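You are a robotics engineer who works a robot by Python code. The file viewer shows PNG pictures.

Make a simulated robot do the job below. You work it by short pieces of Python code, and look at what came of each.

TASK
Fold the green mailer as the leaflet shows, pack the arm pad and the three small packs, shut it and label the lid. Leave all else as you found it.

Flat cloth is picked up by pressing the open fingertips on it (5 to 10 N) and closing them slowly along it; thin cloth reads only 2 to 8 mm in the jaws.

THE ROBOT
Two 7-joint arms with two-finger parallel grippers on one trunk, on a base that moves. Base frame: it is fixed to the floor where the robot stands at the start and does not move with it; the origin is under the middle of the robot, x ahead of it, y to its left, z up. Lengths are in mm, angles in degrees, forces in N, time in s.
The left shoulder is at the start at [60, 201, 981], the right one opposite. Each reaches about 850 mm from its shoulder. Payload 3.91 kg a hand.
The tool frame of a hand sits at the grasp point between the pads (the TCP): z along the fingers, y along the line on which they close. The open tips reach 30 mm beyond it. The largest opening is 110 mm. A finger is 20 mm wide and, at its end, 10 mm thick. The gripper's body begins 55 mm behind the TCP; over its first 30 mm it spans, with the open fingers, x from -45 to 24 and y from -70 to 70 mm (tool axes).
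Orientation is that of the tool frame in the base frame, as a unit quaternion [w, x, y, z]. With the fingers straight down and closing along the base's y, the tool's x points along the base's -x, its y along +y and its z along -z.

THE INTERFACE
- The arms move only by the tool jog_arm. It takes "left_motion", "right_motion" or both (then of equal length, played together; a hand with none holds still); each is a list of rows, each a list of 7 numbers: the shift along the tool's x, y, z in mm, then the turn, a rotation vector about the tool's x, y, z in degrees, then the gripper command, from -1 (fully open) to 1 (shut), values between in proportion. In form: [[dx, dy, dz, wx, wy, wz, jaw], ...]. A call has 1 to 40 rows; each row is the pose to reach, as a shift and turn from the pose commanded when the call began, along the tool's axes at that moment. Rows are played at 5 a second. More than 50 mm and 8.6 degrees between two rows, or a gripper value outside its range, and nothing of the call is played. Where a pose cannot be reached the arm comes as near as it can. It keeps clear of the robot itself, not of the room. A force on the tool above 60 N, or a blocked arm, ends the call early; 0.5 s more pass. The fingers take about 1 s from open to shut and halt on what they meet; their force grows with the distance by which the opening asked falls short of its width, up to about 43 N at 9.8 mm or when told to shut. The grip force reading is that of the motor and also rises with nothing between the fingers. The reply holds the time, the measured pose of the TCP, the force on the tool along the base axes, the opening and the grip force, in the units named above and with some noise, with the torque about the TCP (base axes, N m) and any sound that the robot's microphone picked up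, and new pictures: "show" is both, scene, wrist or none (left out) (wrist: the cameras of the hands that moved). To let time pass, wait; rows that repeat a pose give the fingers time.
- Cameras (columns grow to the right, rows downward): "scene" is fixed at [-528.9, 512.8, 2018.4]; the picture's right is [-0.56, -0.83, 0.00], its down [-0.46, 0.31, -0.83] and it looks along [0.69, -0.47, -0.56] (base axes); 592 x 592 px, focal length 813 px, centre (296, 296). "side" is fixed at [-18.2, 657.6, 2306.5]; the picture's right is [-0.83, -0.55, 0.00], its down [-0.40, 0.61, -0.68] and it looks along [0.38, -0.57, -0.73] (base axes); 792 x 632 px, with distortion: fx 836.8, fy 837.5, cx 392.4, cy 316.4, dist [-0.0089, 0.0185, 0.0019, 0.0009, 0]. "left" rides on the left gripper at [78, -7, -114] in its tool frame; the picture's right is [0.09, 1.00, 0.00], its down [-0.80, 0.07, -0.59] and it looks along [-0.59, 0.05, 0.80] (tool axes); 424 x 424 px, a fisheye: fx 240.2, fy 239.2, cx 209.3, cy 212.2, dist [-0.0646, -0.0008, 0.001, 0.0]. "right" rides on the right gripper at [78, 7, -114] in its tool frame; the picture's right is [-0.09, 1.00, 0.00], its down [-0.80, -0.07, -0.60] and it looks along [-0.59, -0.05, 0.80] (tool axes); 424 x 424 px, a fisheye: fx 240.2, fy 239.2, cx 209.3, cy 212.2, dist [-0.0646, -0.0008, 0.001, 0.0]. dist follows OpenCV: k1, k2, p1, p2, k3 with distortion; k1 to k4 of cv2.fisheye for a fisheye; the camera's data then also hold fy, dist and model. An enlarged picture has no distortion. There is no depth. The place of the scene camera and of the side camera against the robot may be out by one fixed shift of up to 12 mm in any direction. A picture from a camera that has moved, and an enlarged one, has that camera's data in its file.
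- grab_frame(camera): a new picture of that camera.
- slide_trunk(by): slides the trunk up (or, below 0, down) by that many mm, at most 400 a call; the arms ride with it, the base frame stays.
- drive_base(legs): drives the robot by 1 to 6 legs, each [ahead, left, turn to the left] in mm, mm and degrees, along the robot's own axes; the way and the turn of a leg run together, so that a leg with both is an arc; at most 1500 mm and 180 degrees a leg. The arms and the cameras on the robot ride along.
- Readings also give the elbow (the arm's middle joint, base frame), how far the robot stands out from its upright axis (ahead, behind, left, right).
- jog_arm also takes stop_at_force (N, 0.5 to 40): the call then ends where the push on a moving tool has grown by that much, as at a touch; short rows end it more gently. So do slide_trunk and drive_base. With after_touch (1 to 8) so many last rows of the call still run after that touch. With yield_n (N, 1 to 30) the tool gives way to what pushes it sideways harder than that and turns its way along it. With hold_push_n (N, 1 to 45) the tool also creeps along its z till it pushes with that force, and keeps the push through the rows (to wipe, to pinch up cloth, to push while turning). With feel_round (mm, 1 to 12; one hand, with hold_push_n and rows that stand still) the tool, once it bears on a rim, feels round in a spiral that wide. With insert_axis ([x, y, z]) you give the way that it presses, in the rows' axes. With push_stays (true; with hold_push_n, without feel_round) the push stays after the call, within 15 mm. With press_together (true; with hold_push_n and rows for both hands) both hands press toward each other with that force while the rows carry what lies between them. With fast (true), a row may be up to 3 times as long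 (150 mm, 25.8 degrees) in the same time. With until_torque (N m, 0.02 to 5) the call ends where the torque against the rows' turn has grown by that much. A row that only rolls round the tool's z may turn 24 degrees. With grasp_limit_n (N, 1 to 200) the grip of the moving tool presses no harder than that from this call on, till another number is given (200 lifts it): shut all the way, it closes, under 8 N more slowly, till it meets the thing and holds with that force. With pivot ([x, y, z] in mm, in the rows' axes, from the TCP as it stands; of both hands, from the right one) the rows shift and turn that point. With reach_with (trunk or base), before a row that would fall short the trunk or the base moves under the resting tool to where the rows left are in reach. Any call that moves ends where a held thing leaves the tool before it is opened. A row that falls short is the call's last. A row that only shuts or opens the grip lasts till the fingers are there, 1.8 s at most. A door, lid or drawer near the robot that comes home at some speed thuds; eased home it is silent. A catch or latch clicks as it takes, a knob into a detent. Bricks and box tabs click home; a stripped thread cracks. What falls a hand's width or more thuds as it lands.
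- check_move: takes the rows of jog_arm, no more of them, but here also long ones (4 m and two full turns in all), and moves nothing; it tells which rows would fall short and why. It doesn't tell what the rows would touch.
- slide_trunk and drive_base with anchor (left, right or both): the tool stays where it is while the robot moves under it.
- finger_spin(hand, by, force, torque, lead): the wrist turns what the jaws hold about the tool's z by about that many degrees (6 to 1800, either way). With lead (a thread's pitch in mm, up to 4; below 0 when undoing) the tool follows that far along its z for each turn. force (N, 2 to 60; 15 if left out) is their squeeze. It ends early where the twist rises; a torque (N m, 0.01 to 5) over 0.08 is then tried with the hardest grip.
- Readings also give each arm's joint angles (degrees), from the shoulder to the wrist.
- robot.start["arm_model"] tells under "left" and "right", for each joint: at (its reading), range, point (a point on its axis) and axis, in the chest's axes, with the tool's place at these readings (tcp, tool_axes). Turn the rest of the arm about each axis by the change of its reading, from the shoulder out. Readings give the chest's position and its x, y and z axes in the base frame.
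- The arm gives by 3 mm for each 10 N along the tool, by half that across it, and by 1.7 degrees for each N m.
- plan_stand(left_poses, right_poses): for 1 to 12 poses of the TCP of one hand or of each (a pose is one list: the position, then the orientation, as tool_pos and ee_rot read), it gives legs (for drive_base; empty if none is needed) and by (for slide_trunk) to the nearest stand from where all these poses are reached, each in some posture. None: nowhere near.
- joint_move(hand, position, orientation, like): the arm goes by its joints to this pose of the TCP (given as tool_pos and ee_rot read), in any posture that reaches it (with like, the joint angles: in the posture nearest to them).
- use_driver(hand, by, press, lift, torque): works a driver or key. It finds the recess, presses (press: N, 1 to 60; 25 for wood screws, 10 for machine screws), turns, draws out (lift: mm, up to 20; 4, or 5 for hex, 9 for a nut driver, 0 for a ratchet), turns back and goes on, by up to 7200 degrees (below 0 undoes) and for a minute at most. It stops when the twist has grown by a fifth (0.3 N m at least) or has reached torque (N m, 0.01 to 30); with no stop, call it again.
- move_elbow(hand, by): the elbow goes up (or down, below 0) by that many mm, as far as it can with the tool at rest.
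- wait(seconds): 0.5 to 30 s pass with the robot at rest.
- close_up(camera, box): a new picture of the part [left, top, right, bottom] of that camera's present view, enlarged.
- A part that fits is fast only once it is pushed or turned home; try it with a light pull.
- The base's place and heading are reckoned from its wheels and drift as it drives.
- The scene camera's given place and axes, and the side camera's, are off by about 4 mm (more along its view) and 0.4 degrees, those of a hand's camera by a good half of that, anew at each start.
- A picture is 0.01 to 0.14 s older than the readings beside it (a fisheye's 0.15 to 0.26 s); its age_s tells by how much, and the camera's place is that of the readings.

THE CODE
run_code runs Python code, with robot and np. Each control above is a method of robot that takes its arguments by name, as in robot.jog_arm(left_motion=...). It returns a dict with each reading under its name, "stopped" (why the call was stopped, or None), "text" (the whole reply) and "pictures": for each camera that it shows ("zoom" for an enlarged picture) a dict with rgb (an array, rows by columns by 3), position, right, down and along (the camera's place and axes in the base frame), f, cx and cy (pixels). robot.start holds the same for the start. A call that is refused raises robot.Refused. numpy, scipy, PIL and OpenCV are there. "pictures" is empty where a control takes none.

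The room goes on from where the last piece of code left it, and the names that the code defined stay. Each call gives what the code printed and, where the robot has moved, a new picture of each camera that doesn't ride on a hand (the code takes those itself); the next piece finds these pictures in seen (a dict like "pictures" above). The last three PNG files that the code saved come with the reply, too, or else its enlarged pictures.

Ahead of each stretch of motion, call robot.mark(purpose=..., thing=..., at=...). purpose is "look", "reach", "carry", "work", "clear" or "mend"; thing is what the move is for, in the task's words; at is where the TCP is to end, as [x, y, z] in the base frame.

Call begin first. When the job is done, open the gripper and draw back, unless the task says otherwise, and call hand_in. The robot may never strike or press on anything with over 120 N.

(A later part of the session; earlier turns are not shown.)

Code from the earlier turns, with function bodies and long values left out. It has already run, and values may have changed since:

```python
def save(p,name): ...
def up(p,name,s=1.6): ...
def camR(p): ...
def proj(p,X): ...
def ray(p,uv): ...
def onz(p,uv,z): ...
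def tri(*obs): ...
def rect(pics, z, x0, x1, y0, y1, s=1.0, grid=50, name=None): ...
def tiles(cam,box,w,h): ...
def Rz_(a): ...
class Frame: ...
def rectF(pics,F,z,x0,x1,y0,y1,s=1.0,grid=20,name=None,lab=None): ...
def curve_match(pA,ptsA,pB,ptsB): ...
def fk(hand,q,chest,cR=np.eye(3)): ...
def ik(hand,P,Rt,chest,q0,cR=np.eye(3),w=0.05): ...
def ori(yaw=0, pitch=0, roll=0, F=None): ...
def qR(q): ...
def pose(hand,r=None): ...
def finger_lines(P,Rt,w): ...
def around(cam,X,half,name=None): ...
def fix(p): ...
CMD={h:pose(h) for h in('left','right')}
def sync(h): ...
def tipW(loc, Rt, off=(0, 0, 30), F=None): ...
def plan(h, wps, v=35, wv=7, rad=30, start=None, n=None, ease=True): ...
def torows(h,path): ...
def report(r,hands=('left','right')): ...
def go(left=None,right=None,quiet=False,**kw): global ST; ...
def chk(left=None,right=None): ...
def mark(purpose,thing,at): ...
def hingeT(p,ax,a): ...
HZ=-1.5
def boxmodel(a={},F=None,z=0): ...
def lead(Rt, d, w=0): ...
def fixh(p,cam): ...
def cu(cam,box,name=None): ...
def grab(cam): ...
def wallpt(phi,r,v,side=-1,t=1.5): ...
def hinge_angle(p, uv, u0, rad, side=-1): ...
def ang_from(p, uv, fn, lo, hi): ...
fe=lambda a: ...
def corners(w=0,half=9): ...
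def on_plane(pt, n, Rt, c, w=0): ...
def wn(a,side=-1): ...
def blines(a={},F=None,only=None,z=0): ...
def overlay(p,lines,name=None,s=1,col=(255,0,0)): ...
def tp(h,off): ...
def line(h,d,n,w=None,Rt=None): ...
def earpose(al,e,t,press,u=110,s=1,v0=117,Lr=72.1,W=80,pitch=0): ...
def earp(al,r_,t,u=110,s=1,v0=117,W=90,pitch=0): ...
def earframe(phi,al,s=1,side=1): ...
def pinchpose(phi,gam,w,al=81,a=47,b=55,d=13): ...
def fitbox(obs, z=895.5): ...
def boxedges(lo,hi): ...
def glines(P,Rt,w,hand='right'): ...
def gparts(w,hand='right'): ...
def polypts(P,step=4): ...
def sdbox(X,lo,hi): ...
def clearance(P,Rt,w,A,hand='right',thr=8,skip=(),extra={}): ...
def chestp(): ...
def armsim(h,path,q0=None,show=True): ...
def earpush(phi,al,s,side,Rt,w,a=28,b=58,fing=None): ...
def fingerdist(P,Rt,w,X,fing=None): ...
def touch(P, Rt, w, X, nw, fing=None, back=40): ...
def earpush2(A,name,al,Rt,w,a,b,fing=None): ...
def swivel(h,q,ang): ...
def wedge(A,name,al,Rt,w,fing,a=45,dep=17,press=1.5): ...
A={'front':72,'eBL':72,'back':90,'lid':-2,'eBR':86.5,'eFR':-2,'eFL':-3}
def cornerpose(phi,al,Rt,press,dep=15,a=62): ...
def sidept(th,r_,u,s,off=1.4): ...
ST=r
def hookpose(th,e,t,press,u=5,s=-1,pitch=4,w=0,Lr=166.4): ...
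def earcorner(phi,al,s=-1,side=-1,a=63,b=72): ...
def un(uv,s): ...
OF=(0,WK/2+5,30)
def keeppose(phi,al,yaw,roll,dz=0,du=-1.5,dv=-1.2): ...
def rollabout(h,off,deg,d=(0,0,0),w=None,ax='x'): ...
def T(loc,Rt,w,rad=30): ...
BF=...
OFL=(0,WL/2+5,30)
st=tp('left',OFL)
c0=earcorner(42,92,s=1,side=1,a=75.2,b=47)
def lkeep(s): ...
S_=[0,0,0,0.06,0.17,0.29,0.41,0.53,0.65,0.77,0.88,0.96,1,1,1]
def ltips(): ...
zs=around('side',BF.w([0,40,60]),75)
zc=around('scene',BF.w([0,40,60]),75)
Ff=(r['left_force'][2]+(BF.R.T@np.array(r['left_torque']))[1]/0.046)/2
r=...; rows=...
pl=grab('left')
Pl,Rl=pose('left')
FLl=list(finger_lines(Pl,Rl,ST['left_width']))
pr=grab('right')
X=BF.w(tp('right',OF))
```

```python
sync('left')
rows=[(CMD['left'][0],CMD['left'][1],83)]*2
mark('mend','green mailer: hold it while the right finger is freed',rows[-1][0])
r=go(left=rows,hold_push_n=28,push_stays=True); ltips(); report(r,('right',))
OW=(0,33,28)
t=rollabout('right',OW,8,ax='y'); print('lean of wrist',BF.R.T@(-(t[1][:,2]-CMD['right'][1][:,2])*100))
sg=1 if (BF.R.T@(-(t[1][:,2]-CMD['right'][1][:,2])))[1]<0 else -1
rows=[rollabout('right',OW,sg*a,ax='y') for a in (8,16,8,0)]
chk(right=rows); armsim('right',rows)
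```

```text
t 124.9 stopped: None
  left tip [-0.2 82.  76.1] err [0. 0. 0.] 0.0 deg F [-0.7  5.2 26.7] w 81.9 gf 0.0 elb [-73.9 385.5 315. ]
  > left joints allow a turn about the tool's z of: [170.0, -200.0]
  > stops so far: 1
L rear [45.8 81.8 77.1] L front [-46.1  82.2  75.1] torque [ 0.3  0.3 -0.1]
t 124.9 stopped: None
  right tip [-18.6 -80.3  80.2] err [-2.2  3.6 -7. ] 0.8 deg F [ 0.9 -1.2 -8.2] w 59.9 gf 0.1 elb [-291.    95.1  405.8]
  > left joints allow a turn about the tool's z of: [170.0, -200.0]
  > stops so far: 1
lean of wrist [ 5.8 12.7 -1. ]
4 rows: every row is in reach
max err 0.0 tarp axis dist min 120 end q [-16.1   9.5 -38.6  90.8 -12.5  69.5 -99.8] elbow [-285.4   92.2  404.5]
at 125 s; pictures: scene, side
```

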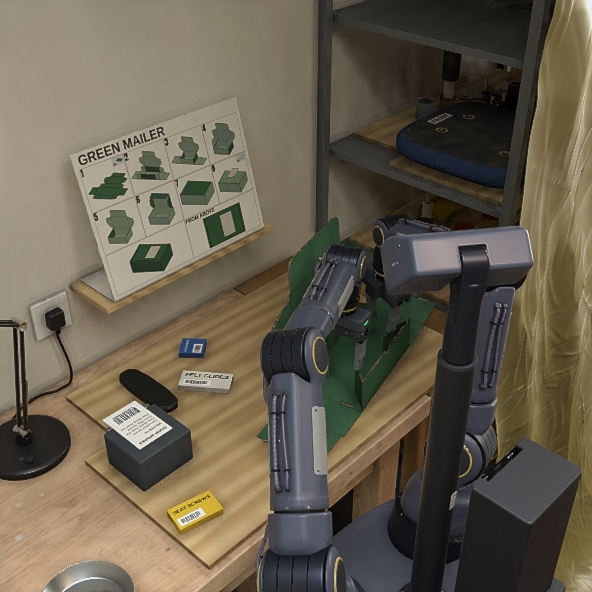

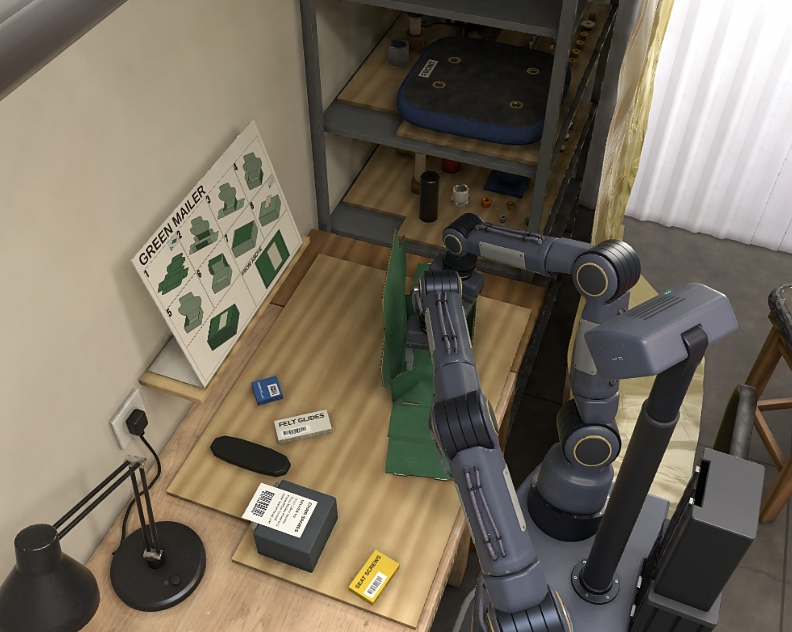

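```python
sync('right')
rows=[rollabout('right',OW,sg*a,ax='y') for a in (5,11,16)]
mark('mend','green mailer: free the right finger from the ear',rows[-1][0])
r=go(right=rows,show='wrist'); print(BF.R.T@np.array(r['right_torque']),tp('right',OW)); report(r,('left',)); ltips()
X=BF.w(tp('right',OF))
z=around('scene',X,25,'a.png'); z=cu('right',[200,90,350,240],'b.png')
```

```text
t 125.9 stopped: None
  right tip [-18.  -80.4  80.5] err [ 0.5 -0.5  0.3] 0.1 deg F [-0.6 -1.9 -5.5] w 59.9 gf 0.1 elb [-274.9   80.6  401. ]
  > right joints allow a turn about the tool's z of: [320.0, -60.0]
  > stops so far: 1
[-0.3 -0.   0.1] [-48.3 -67.2  79.1]
t 125.9 stopped: None
  left tip [ 0.2 79.7 75.4] err [ 0.2 -2.1 -0.7] 0.5 deg F [ 1.1  1.8 26.9] w 81.6 gf 0.1 elb [-73.9 386.4 318.1]
  > right joints allow a turn about the tool's z of: [320.0, -60.0]
  > stops so far: 1
L rear [45.9 79.5 76.6] L front [-45.6  79.9  74.2] torque [ 0.2  0.3 -0.1]
at 126 s; pictures: scene, side, a.png, b.png
```

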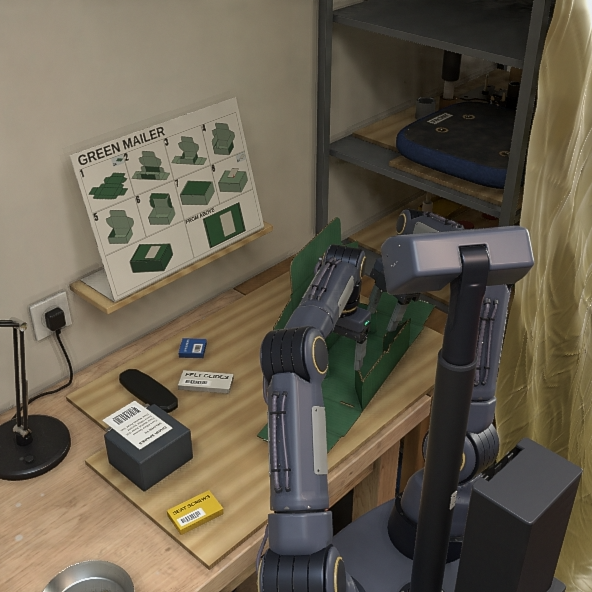

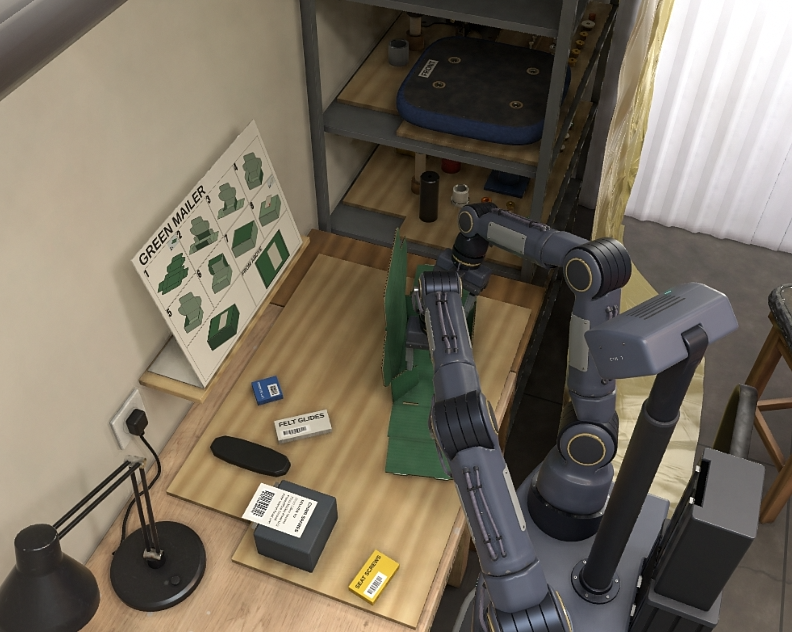

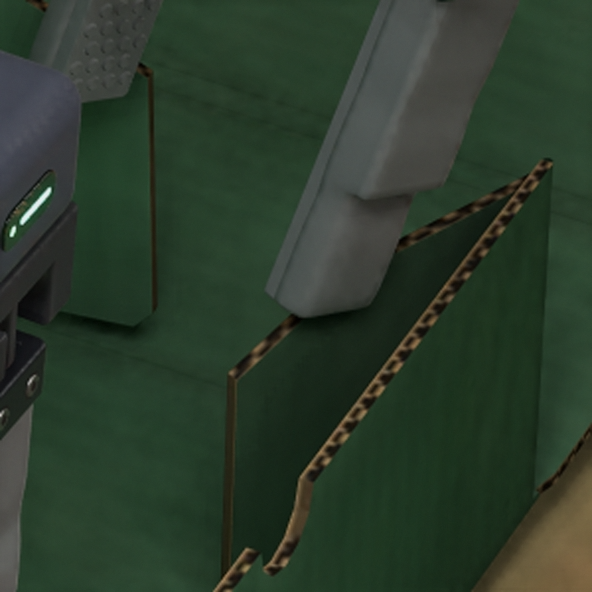

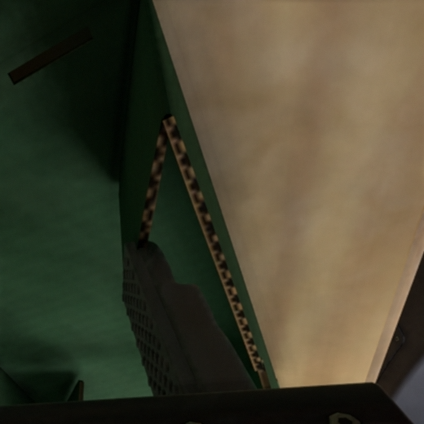

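```python
rows=[rollabout('right',OW,-sg*a,ax='y',d=(0,0,dz)) for a,dz in ((6,0.5),(13,1),(19,2),(24,3))]
chk(right=rows)
r=go(right=rows,show='wrist'); print(BF.R.T@np.array(r['right_torque']),tp('right',OW)); report(r,('left',)); ltips()
X=BF.w(tp('right',OF))
z=around('scene',X,25,'a.png'); z=cu('right',[200,90,350,240],'b.png')
```

```text
4 rows: every row is in reach
t 127.1 stopped: None
  right tip [-19.4 -80.4  84.2] err [-0.7 -0.1  1.1] 0.8 deg F [ 2.9  2.7 -6.6] w 59.5 gf 0.1 elb [-292.    96.2  405. ]
  > right joints allow a turn about the tool's z of: [300.0, -80.0]
  > stops so far: 1
[ 0.2 -0.4 -0. ] [-49.2 -66.3  82.9]
t 127.1 stopped: None
  left tip [ 0.8 81.4 75.3] err [ 0.8 -0.5 -0.8] 0.5 deg F [-0.5  2.8 27.4] w 81.7 gf 0.0 elb [-77.  387.8 320.1]
  > right joints allow a turn about the tool's z of: [300.0, -80.0]
  > stops so far: 1
L rear [46.6 81.  76.6] L front [-45.   81.7  74. ] torque [ 0.3  0.2 -0.1]
at 127 s; pictures: scene, side, a.png, b.png
```

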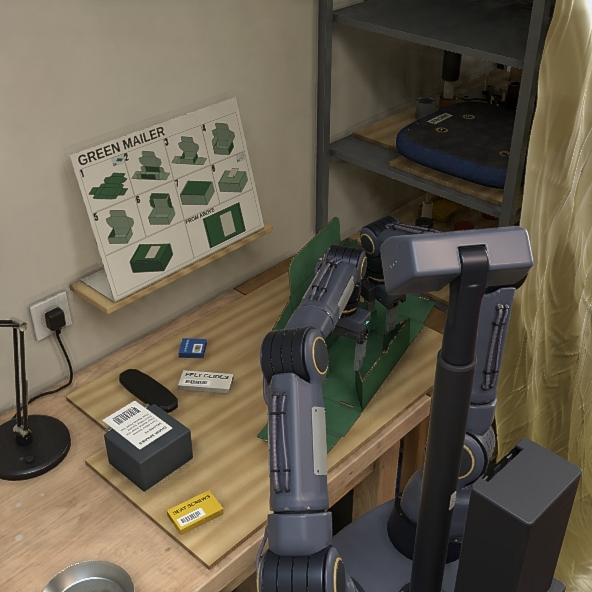

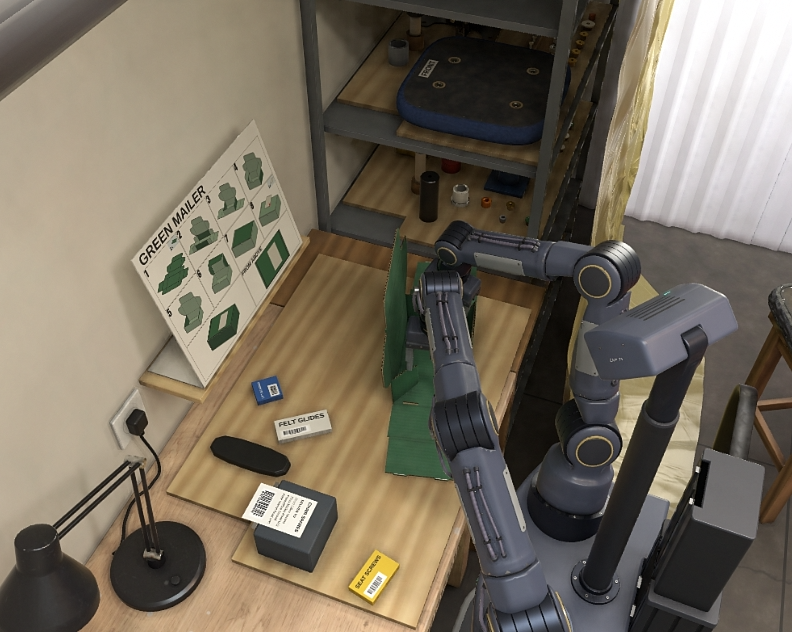

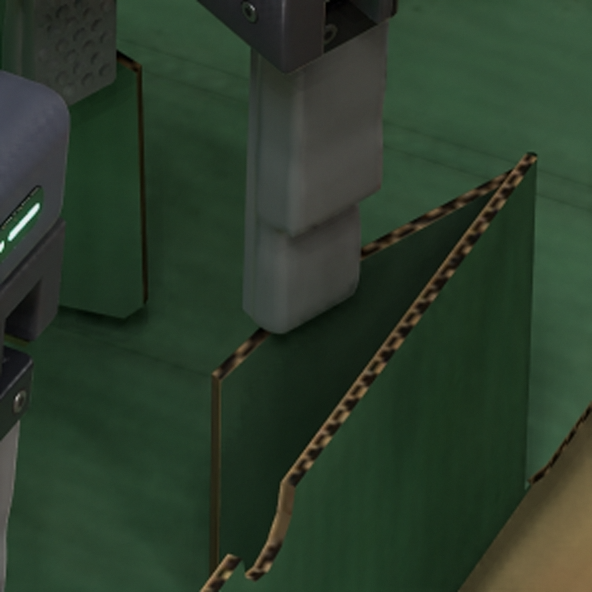

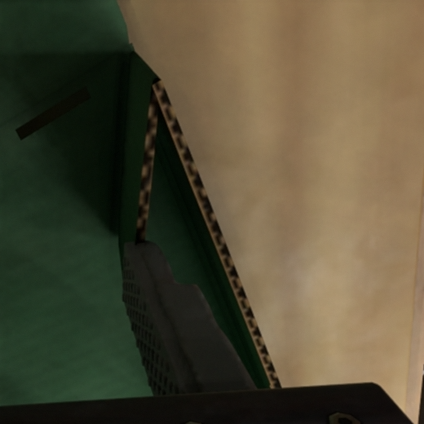

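```python
z=around('scene',X,25)
def inplane(p,uv,y=33):
    P,Rt=pose('right'); o,v=ray(p,uv); ot=Rt.T@(o-P); vt=Rt.T@v; s=(y-ot[1])/vt[1]; Xt=ot+s*vt; return Xt,BF.l(P+Rt@Xt)
for nm,uv in [('tip corner',(217,375)),('chamfer vis',(262,331)),('top vis',(365,252)),('root',(524,163)),('top mid',(450,205))]:
    print(nm,*inplane(z,uv))
Pr,Rr=pose('right'); overlay(z,list(finger_lines(Pr,Rr,ST['right_width'])),'a.png',1.5)
```

```text
tip corner [-20.1  33.   37.6] [-40.3 -49.8  70.8]
chamfer vis [-9.7 33.  32.7] [-44.9 -58.3  77.1]
top vis [14.2 33.  26.9] [-55.4 -78.8  85.8]
root [52.  33.  26.7] [ -71.5 -112.5   90.9]
top mid [34.3 33.  27. ] [-64.  -96.8  88.4]
at 127 s; pictures: a.png
```

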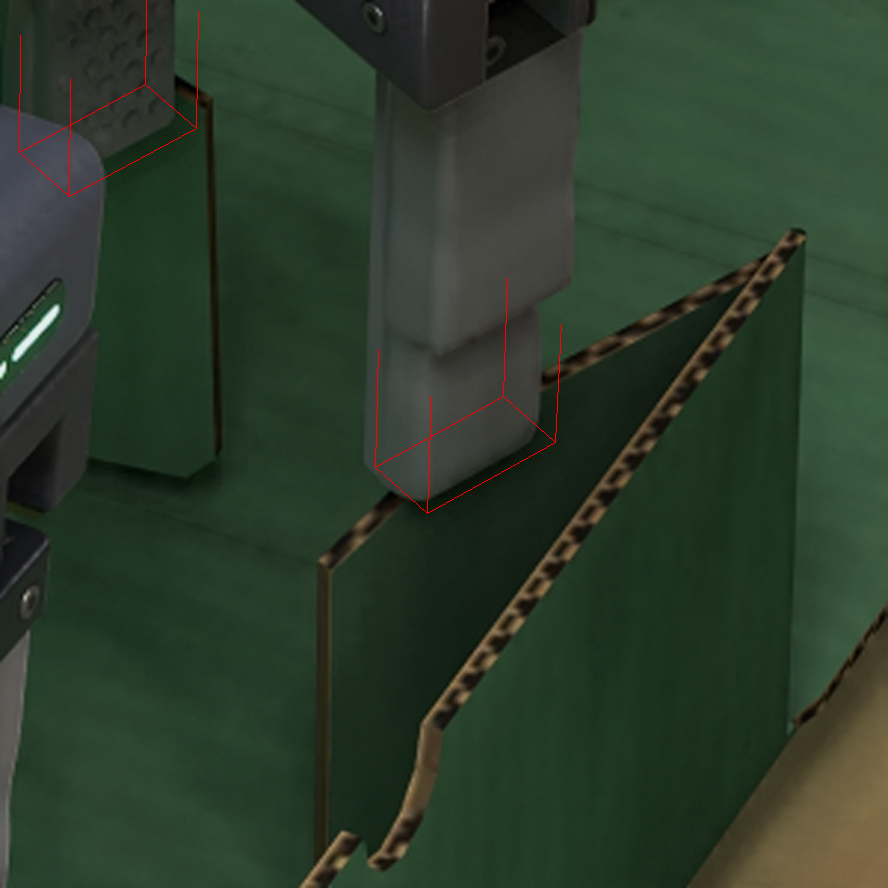

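```python
rows=[rollabout('right',OW,sg*a,ax='y',d=(0.42*k,0.9*k,dz)) for a,dz,k in ((6,0.3,1),(13,0.7,2),(20,1.2,2.7),(26,1.6,3))]
r=go(right=rows,show='wrist'); print(BF.R.T@np.array(r['right_torque']),tp('right',OW)); report(r,('left',)); ltips()
X=BF.w(tp('right',OF))
z=around('scene',X,25,'a.png'); z2=cu('right',[200,90,350,240],'b.png')
```

```text
t 128.4 stopped: None
  right tip [-18.4 -79.8  86.3] err [-1.4 -2.7  1.4] 0.4 deg F [-0.3 -3.3 -4.9] w 59.5 gf 0.1 elb [-278.4   84.9  400.2]
  > right joints allow a turn about the tool's z of: [320.0, -60.0]
  > stops so far: 1
[-0.3 -0.   0.1] [-48.7 -66.8  84.7]
t 128.4 stopped: None
  left tip [ 0.2 80.3 74.4] err [ 0.2 -1.5 -1.7] 0.6 deg F [ 0.2  1.2 26.6] w 81.6 gf 0.0 elb [-77.  387.8 320.1]
  > right joints allow a turn about the tool's z of: [320.0, -60.0]
  > stops so far: 1
L rear [46.  80.1 75.8] L front [-45.5  80.4  73. ] torque [ 0.2  0.1 -0.1]
at 128 s; pictures: scene, side, a.png, b.png
```

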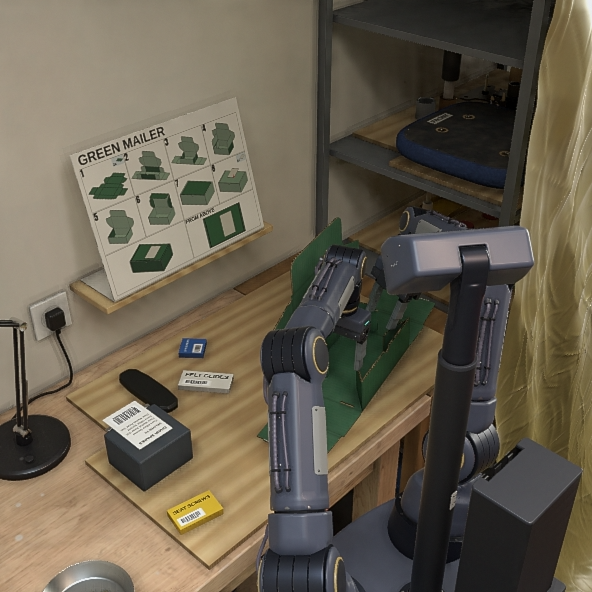

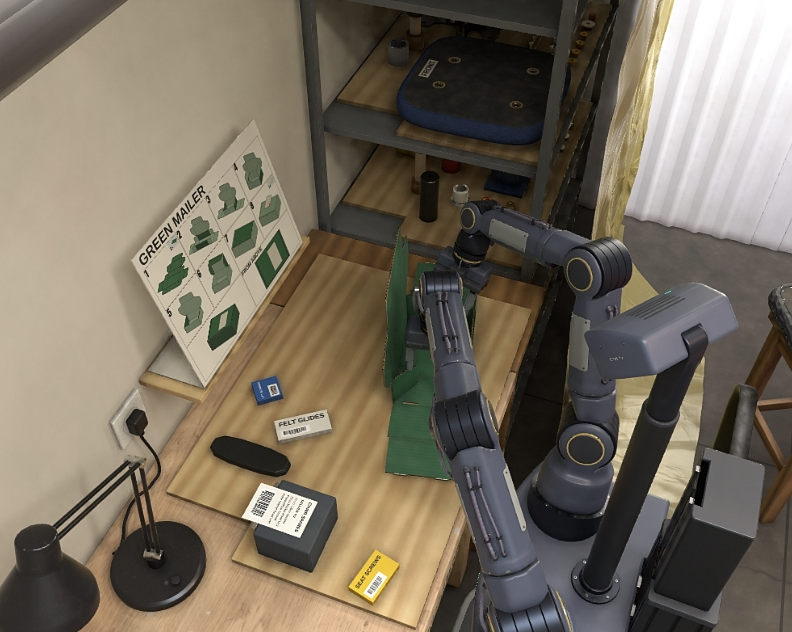

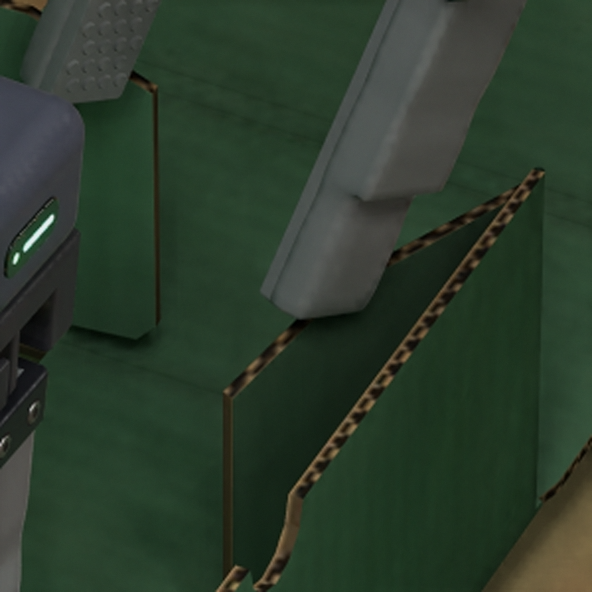

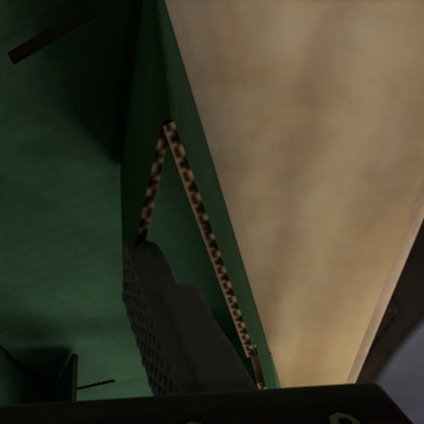

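```python
rows=[rollabout('right',OW,-sg*a,ax='y',d=(0,0,dz)) for a,dz in ((6,0.3),(13,0.8),(20,1.3),(25,1.6))]
r=go(right=rows,show='wrist'); print(BF.R.T@np.array(r['right_torque']),tp('right',OW)); report(r,('left',)); ltips()
X=BF.w(tp('right',OF))
z=around('scene',X,25,'a.png'); z2=cu('right',[200,90,350,240],'b.png')
```

```text
t 130.1 stopped: None
  right tip [-18.3 -77.8  88.2] err [-0.6 -0.3  1.9] 0.8 deg F [-0.1  0.7 -0.3] w 60.0 gf 0.1 elb [-295.7   96.1  403. ]
  > right joints allow a turn about the tool's z of: [300.0, -80.0]
  > stops so far: 1
[ 0.  0. -0.] [-48.1 -63.7  87.2]
t 130.1 stopped: None
  left tip [ 1.5 80.4 73.3] err [ 1.3 -1.4 -2.8] 0.8 deg F [ 0.2  1.7 27.6] w 81.7 gf 0.0 elb [-74.5 382.1 318.6]
  > right joints allow a turn about the tool's z of: [300.0, -80.0]
  > stops so far: 1
L rear [47.3 80.1 74.8] L front [-44.3  80.6  71.8] torque [ 0.2  0.1 -0.1]
at 130 s; pictures: scene, side, a.png, b.png
```

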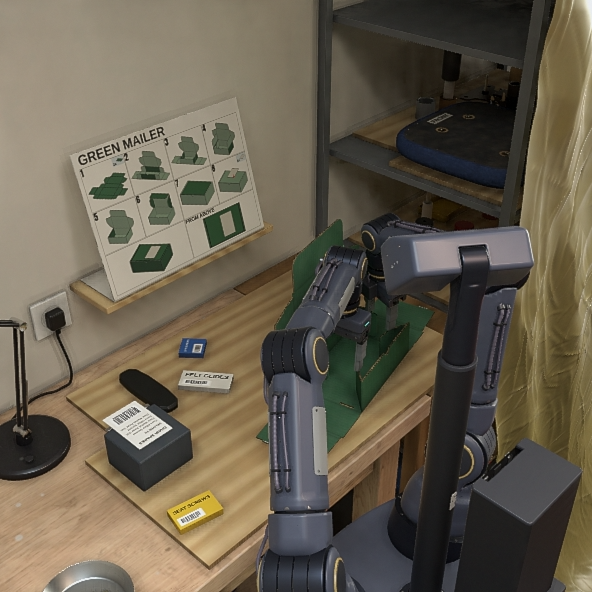

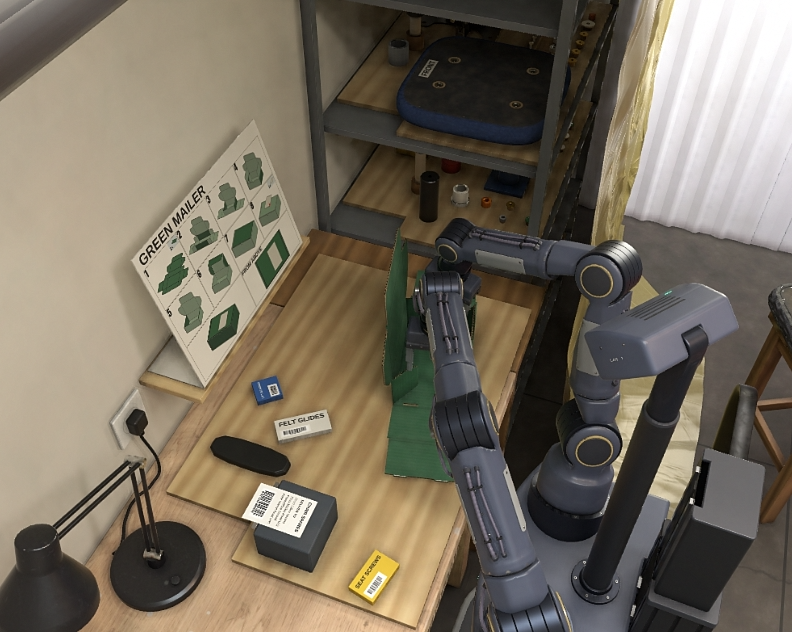

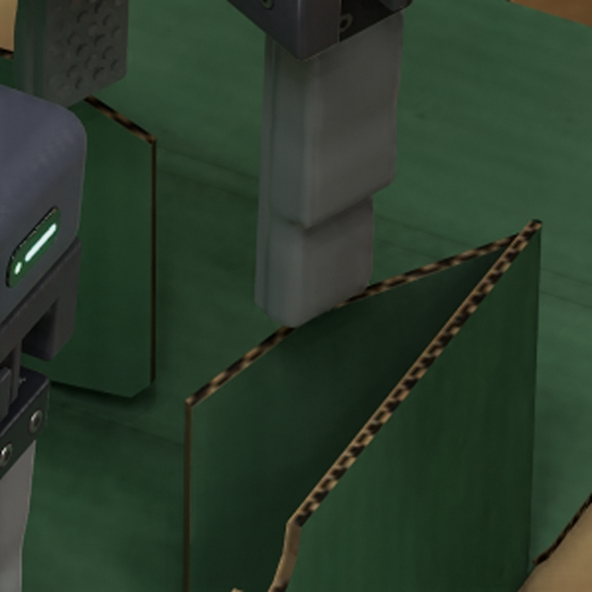

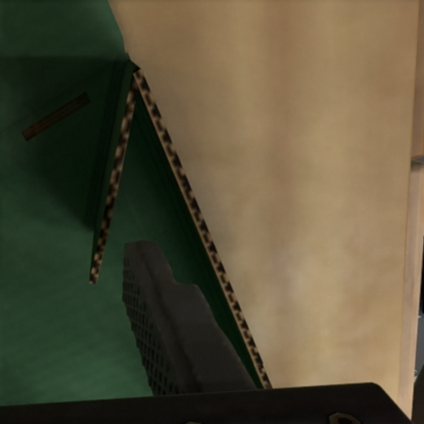

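```python
sync('right')
A.update(back=87,eBL=138,eFL=143,front=92.7,eFR=145,eBR=87,lid=-3)
pl=grab('left'); overlay(pl,blines(A,z=HZ,only=['base','front','eFL','eBL','back','oL']),'c.png',2.2)
pr=grab('right'); overlay(pr,blines(A,z=HZ,only=['base','front','eFR','oR','iR','eBR','back','flR']),'b.png',2.2)
zs=around('side',BF.w([0,40,60]),95); overlay(zs,blines(A,z=HZ),'a.png',1.3)
```

```text
at 130 s; pictures: c.png, b.png, a.png
```

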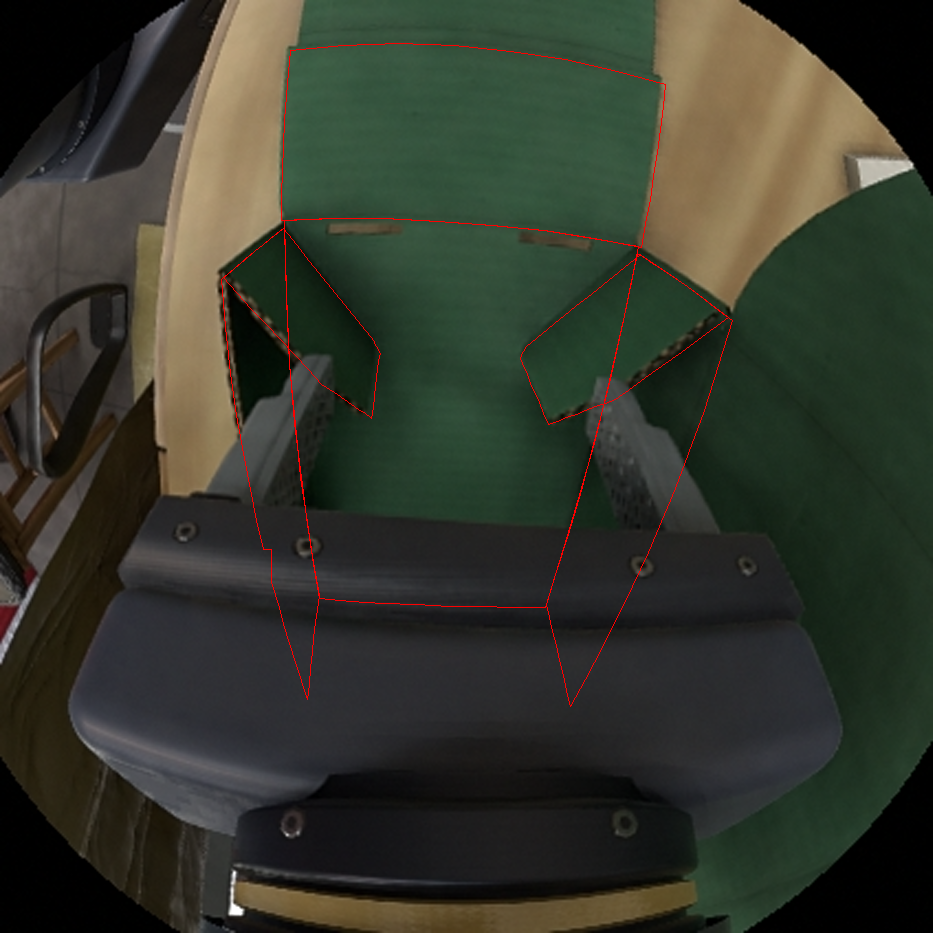

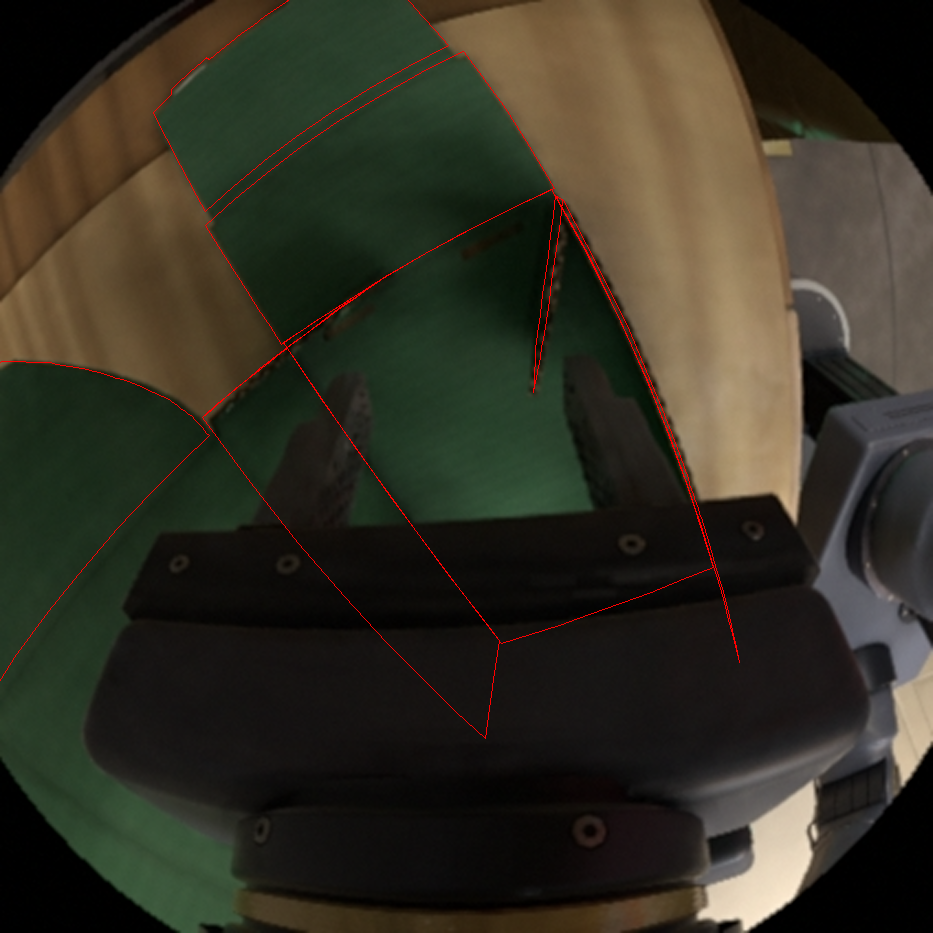

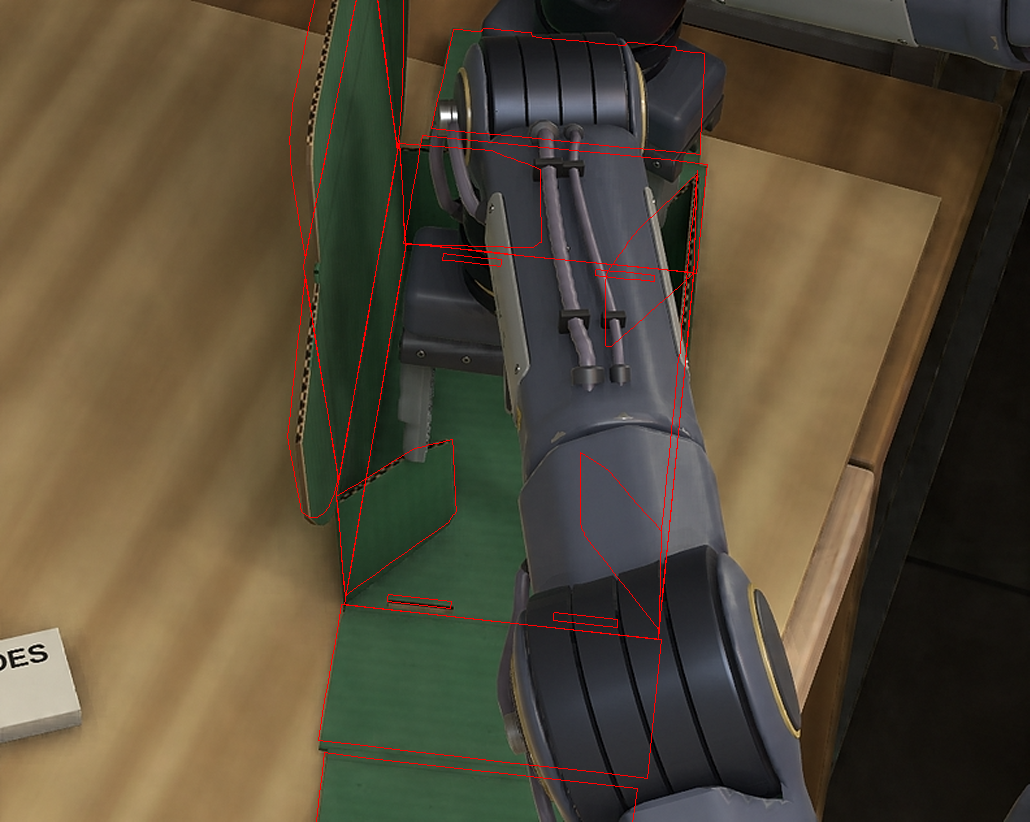

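```python
sync('left')
rows=[rollabout('left',(0,0,30),0,d=(0,0,0),w=83)]
t=rollabout('left',(0,0,30),1.5); sg=1 if BF.l(t[0]+t[1]@np.array([0,46,30]))[2]<74.8 else -1
rows=[rollabout('left',(0,0,30),sg*1.5*s,d=(-3.4*s,0.5*s,0.8*s),w=87.5) for s in (0.3,0.7,1,1)]
mark('work','green mailer: front and back walls upright',rows[-1][0])
r=go(left=rows,hold_push_n=22,push_stays=True,show='wrist'); ltips()
A.update(back=87.5,front=88.5,lid=-1,eFR=105)
pl=fixh(fix(r['pictures']['left']),'left'); overlay(pl,blines(A,z=HZ,only=['base','front','eFL','eBL','back','oL']),'c.png',2.2)
pr=grab('right'); overlay(pr,blines(A,z=HZ,only=['base','front','eFR','oR','iR','eBR','back','flR']),'b.png',2.2)
zc=around('scene',BF.w([-30,-40,60]),65); overlay(zc,blines(A,z=HZ),'a.png',1.5)
```

```text
t 131.1 stopped: None
  left tip [-1.3 79.7 73.5] err [0. 0. 0.] 0.0 deg F [ 1.9 -3.2 22.3] w 87.4 gf 0.0 elb [-78.  388.9 315.4]
  > left joints allow a turn about the tool's z of: [170.0, -200.0]
  > stops so far: 1
L rear [47.4 79.8 74.2] L front [-50.   79.7  72.8] torque [ 0. -0. -0.]
at 131 s; pictures: scene, side, c.png, b.png, a.png
```

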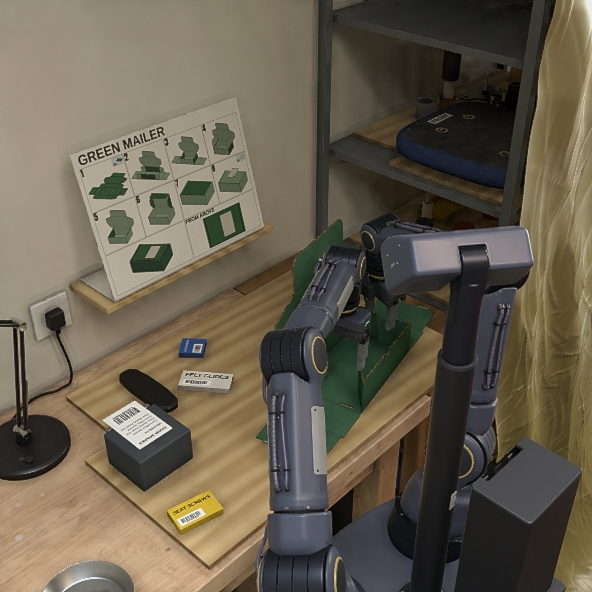

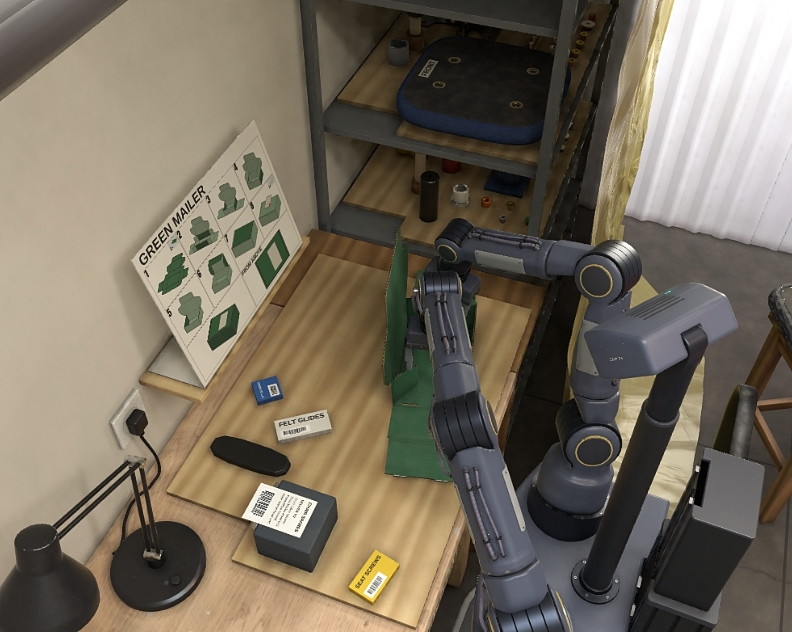

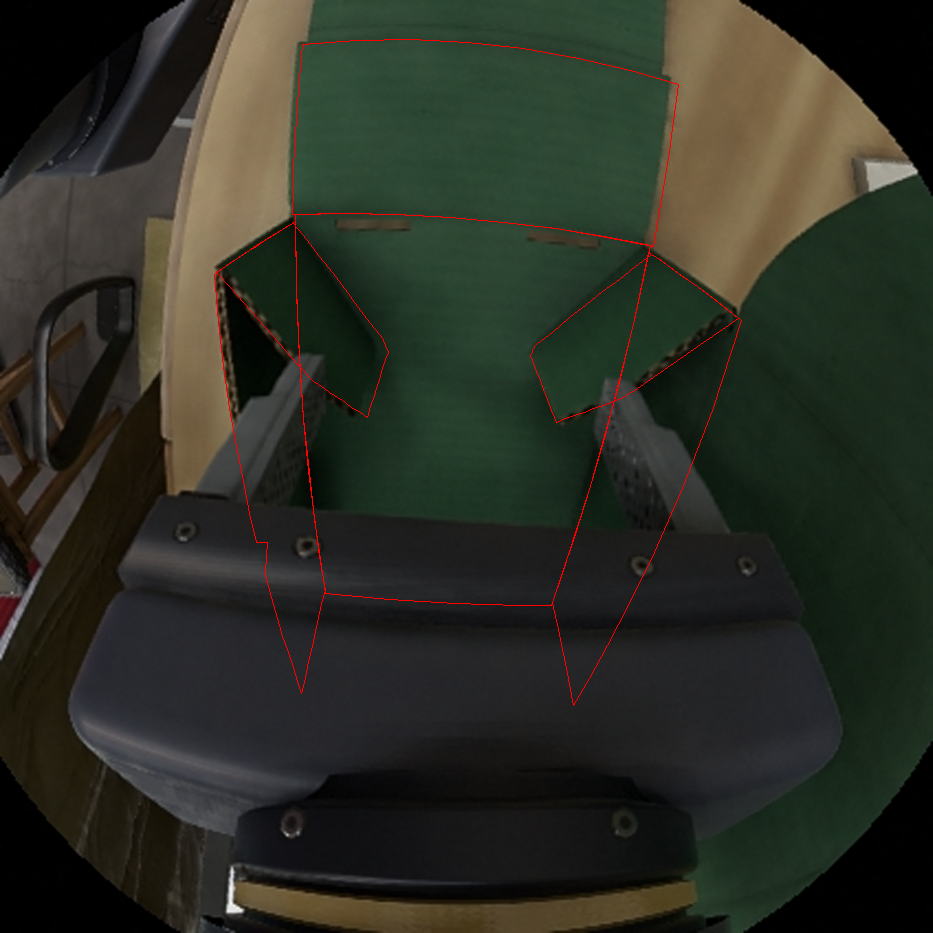

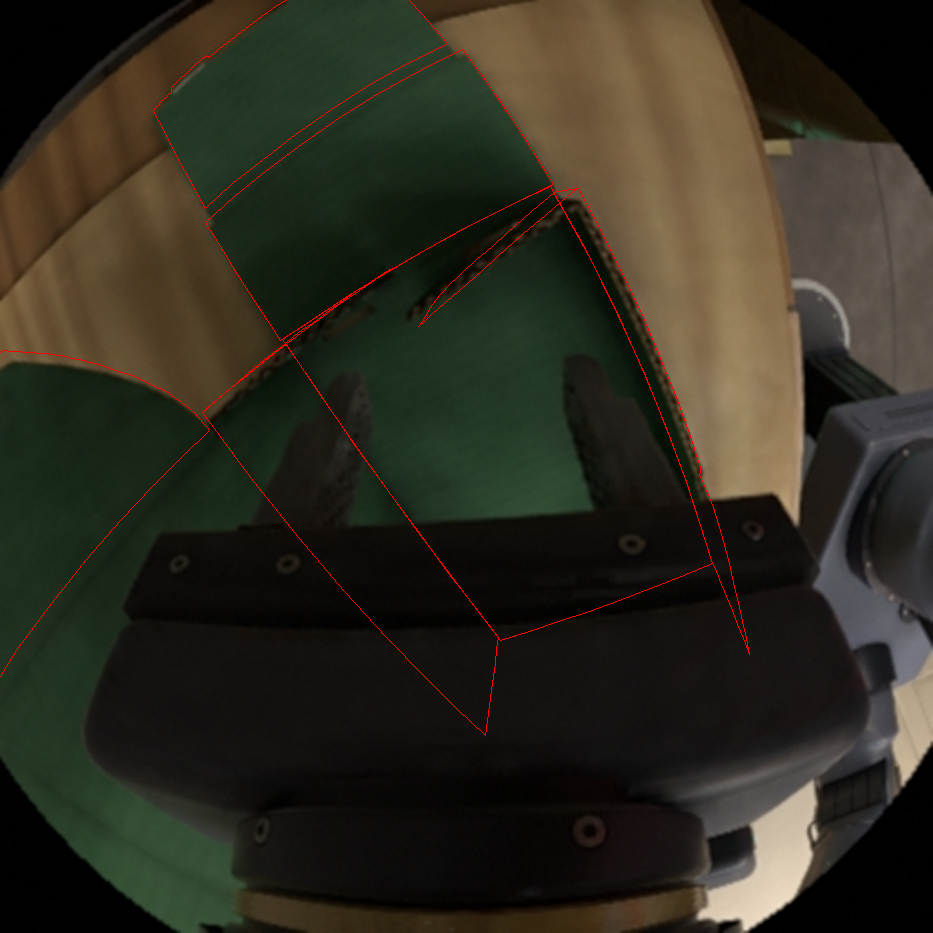

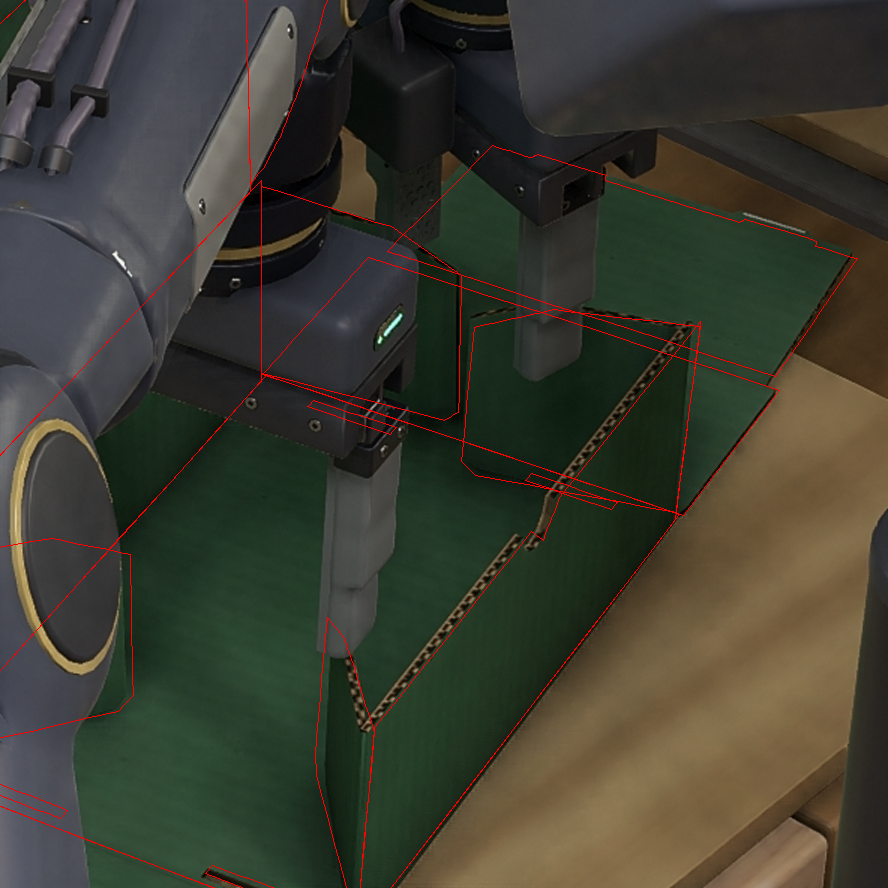

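```python
zs=cu('side',[290,0,620,330],'a.png'); zc=cu('scene',[300,90,560,350],'b.png')
for nm,p in(('side',zs),('scene',zc)): print(nm,p['rgb'].shape)
```

```text
side (632, 792, 3)
scene (592, 592, 3)
at 131 s; pictures: a.png, b.png
```

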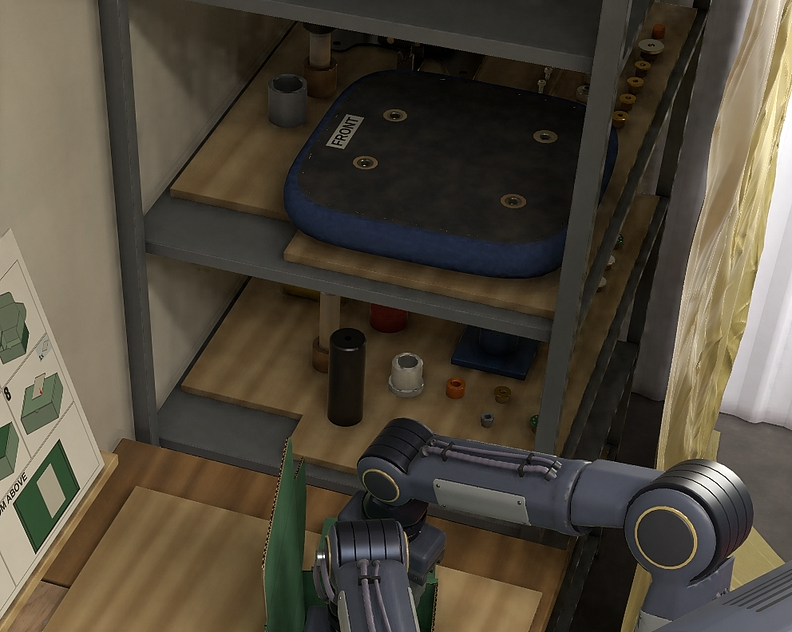

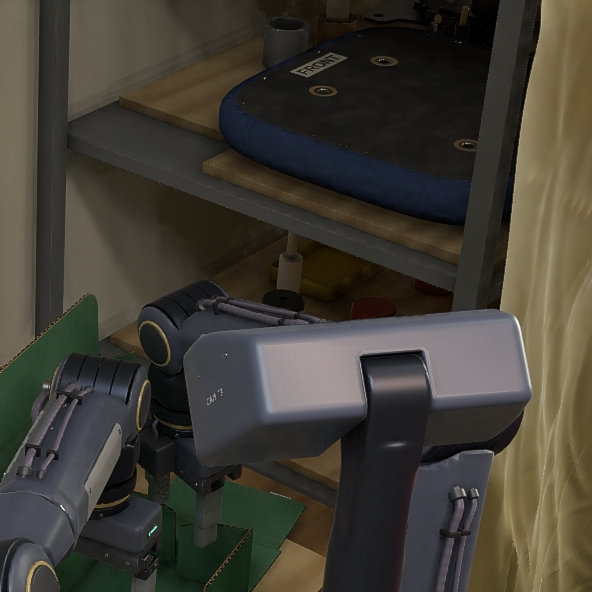

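```python
pts=[('wood corner mid',(284,250),(203,164)),('rear wood corner',(170,190),(119,98)),('rim top left',(146,239),(68,137)),('rim bottom left',(146,251),(68,148)),('rim top right',(550,331),(455,279)),('cyl top',(347,338),(283,299)),('insert',(365,162),(322,91))]
for nm,a,b in pts:
    X,res=tri((zs,a),(zc,b)); print(nm,X,BF.l(X),res)
# bench right edge and board edge
ps=grab('side')
for nm,uv,z in [('bench far corner',(122,438),880.5),('bench right edge',(560,537),880.5),('board far corner',(136,487),892.5),('board near corner',(540,593),892.5)]:
    X=onz(zs,uv,z); print(nm,X,BF.l(X))
```

```text
wood corner mid [ 881.2 -724.  1169.3] [ 149.1 -458.5  273.8] [2. 2.]
rear wood corner [1073.5 -754.5 1171.1] [ 309.4 -569.   275.6] [0.3 0.3]
rim top left [1047.6 -664.8 1155.6] [ 324.7 -477.   260.1] [2.8 2.8]
rim bottom left [1045.4 -662.1 1142.1] [ 323.9 -473.6  246.6] [1. 1.]
rim top right [ 537.6 -755.3 1170.9] [-174.4 -338.6  275.4] [2.6 2.6]
cyl top [ 848.3 -829.7  984.3] [  73.8 -539.7   88.8] [0.2 0.2]
insert [ 851.5 -860.9 1231.2] [  63.2 -569.3  335.7] [1. 1.]
bench far corner [1054.5 -595.1  880.5] [ 361.  -417.1  -15. ]
bench right edge [ 478.1 -748.7  880.5] [-225.2 -307.   -15. ]
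board far corner [ 972.3 -518.   892.5] [ 320.1 -312.1   -3. ]
board near corner [ 450.7 -636.5  892.5] [-201.6 -193.9   -3. ]
at 131 s; pictures: none, as the robot has not moved
```

```python
def rimdist(X): X=np.atleast_2d(X); return ((X[:,1]+665)+(1047-X[:,0])*0.2217)*0.976
def wristinfo(path):
    o=armsim('right',path); d=[min(rimdist(x[3][5])[0],rimdist(x[3][6])[0]) for x in o]; print('wrist-rim min %.0f'%min(d),'tarp',[int(x[2]) for x in o][::2]); return o
def Qpose(x,z,t,w,u=0,s=-1,pitch=0,yaw=0):
    # pad-side tip edge of the outer finger at (x outward, z); t>0: fingers point inward
    Rt=ori(yaw,pitch,-s*t); return (tipW((u,s*x,z),Rt,(0,s*w/2,30)),Rt,w)
def Fp(loc,Rt,w,fing,rad=20): return (tipW(loc,Rt,(0,fing*(w/2+5),30)),Rt,w,rad)
A.update(front=89.5,eFR=102,eBR=88,back=88,eBL=138,eFL=145)
sync('right')
pre=Qpose(296,12,18,100,u=8)
wps=[Fp((-40,-80,88),ori(42,0,0),60,1),Fp((-33,-93,61),ori(22,0,0),64,1,12),Fp((-31,-116.5,61),ori(12,0,2),70,1,3),Fp((-30,-121,88),ori(6,0,4),76,1,10),Fp((-10,-165,88),ori(0,0,12),100,1,25),pre]
pa=plan('right',wps,v=26,wv=8)
for p in pa: print(BF.l(p[0]+p[1]@np.array([0,p[2]/2+5,30])),BF.l(p[0]+p[1]@np.array([0,-p[2]/2-5,30])),round(p[2]),clearance(*p,A,thr=6))
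chk(right=pa); o=wristinfo(pa+[Qpose(282,-11,18,100,u=8)])
```

```text
[-48.4 -66.2  84.7] [ 12.8 -99.6  90.6] 60 []
[-45.7 -71.2  85.8] [  10.8 -112.3   89.7] 60 []
[-42.6 -76.   85.8] [   8.2 -124.1   87.4] 60 []
[-39.5 -81.1  82.3] [   5.  -135.8   82.3] 61 []
[-36.7 -86.6  73.6] [   0.8 -148.2   73.6] 62 []
[-33.7 -92.6  64.4] [  -4.3 -160.1   64.4] 64 []
[ -32.  -107.3   61. ] [ -10.7 -181.9   59.3] 68 ['eFR:tip+ -6']
[ -30.6 -118.5   73.3] [ -17.3 -200.1   69.1] 73 ['eFR:tip+ 4']
[ -26.8 -128.4   87.7] [ -19.  -217.7   79.3] 80 []
[ -18.8 -146.2   87.5] [ -14.4 -244.9   72.6] 90 []
[ -10.  -161.9   84.1] [  -9.9 -269.2   61.5] 100 []
[  -2.9 -177.1   70.9] [  -2.9 -283.7   43.6] 100 []
[   4.4 -189.8   53.3] [   4.4 -295.1   21.5] 100 []
[   8.  -196.1   44.4] [   8.  -300.8   10.5] 100 []
14 rows: every row is in reach
max err 0.0 tarp axis dist min 145 end q [ 26.   49.1 -37.   36.1  22.4 101.1 -61.9] elbow [-136.1  -31.7  254.5]
wrist-rim min 80 tarp [144, 147, 150, 154, 153, 158, 153, 158]
at 131 s; pictures: scene, side
```

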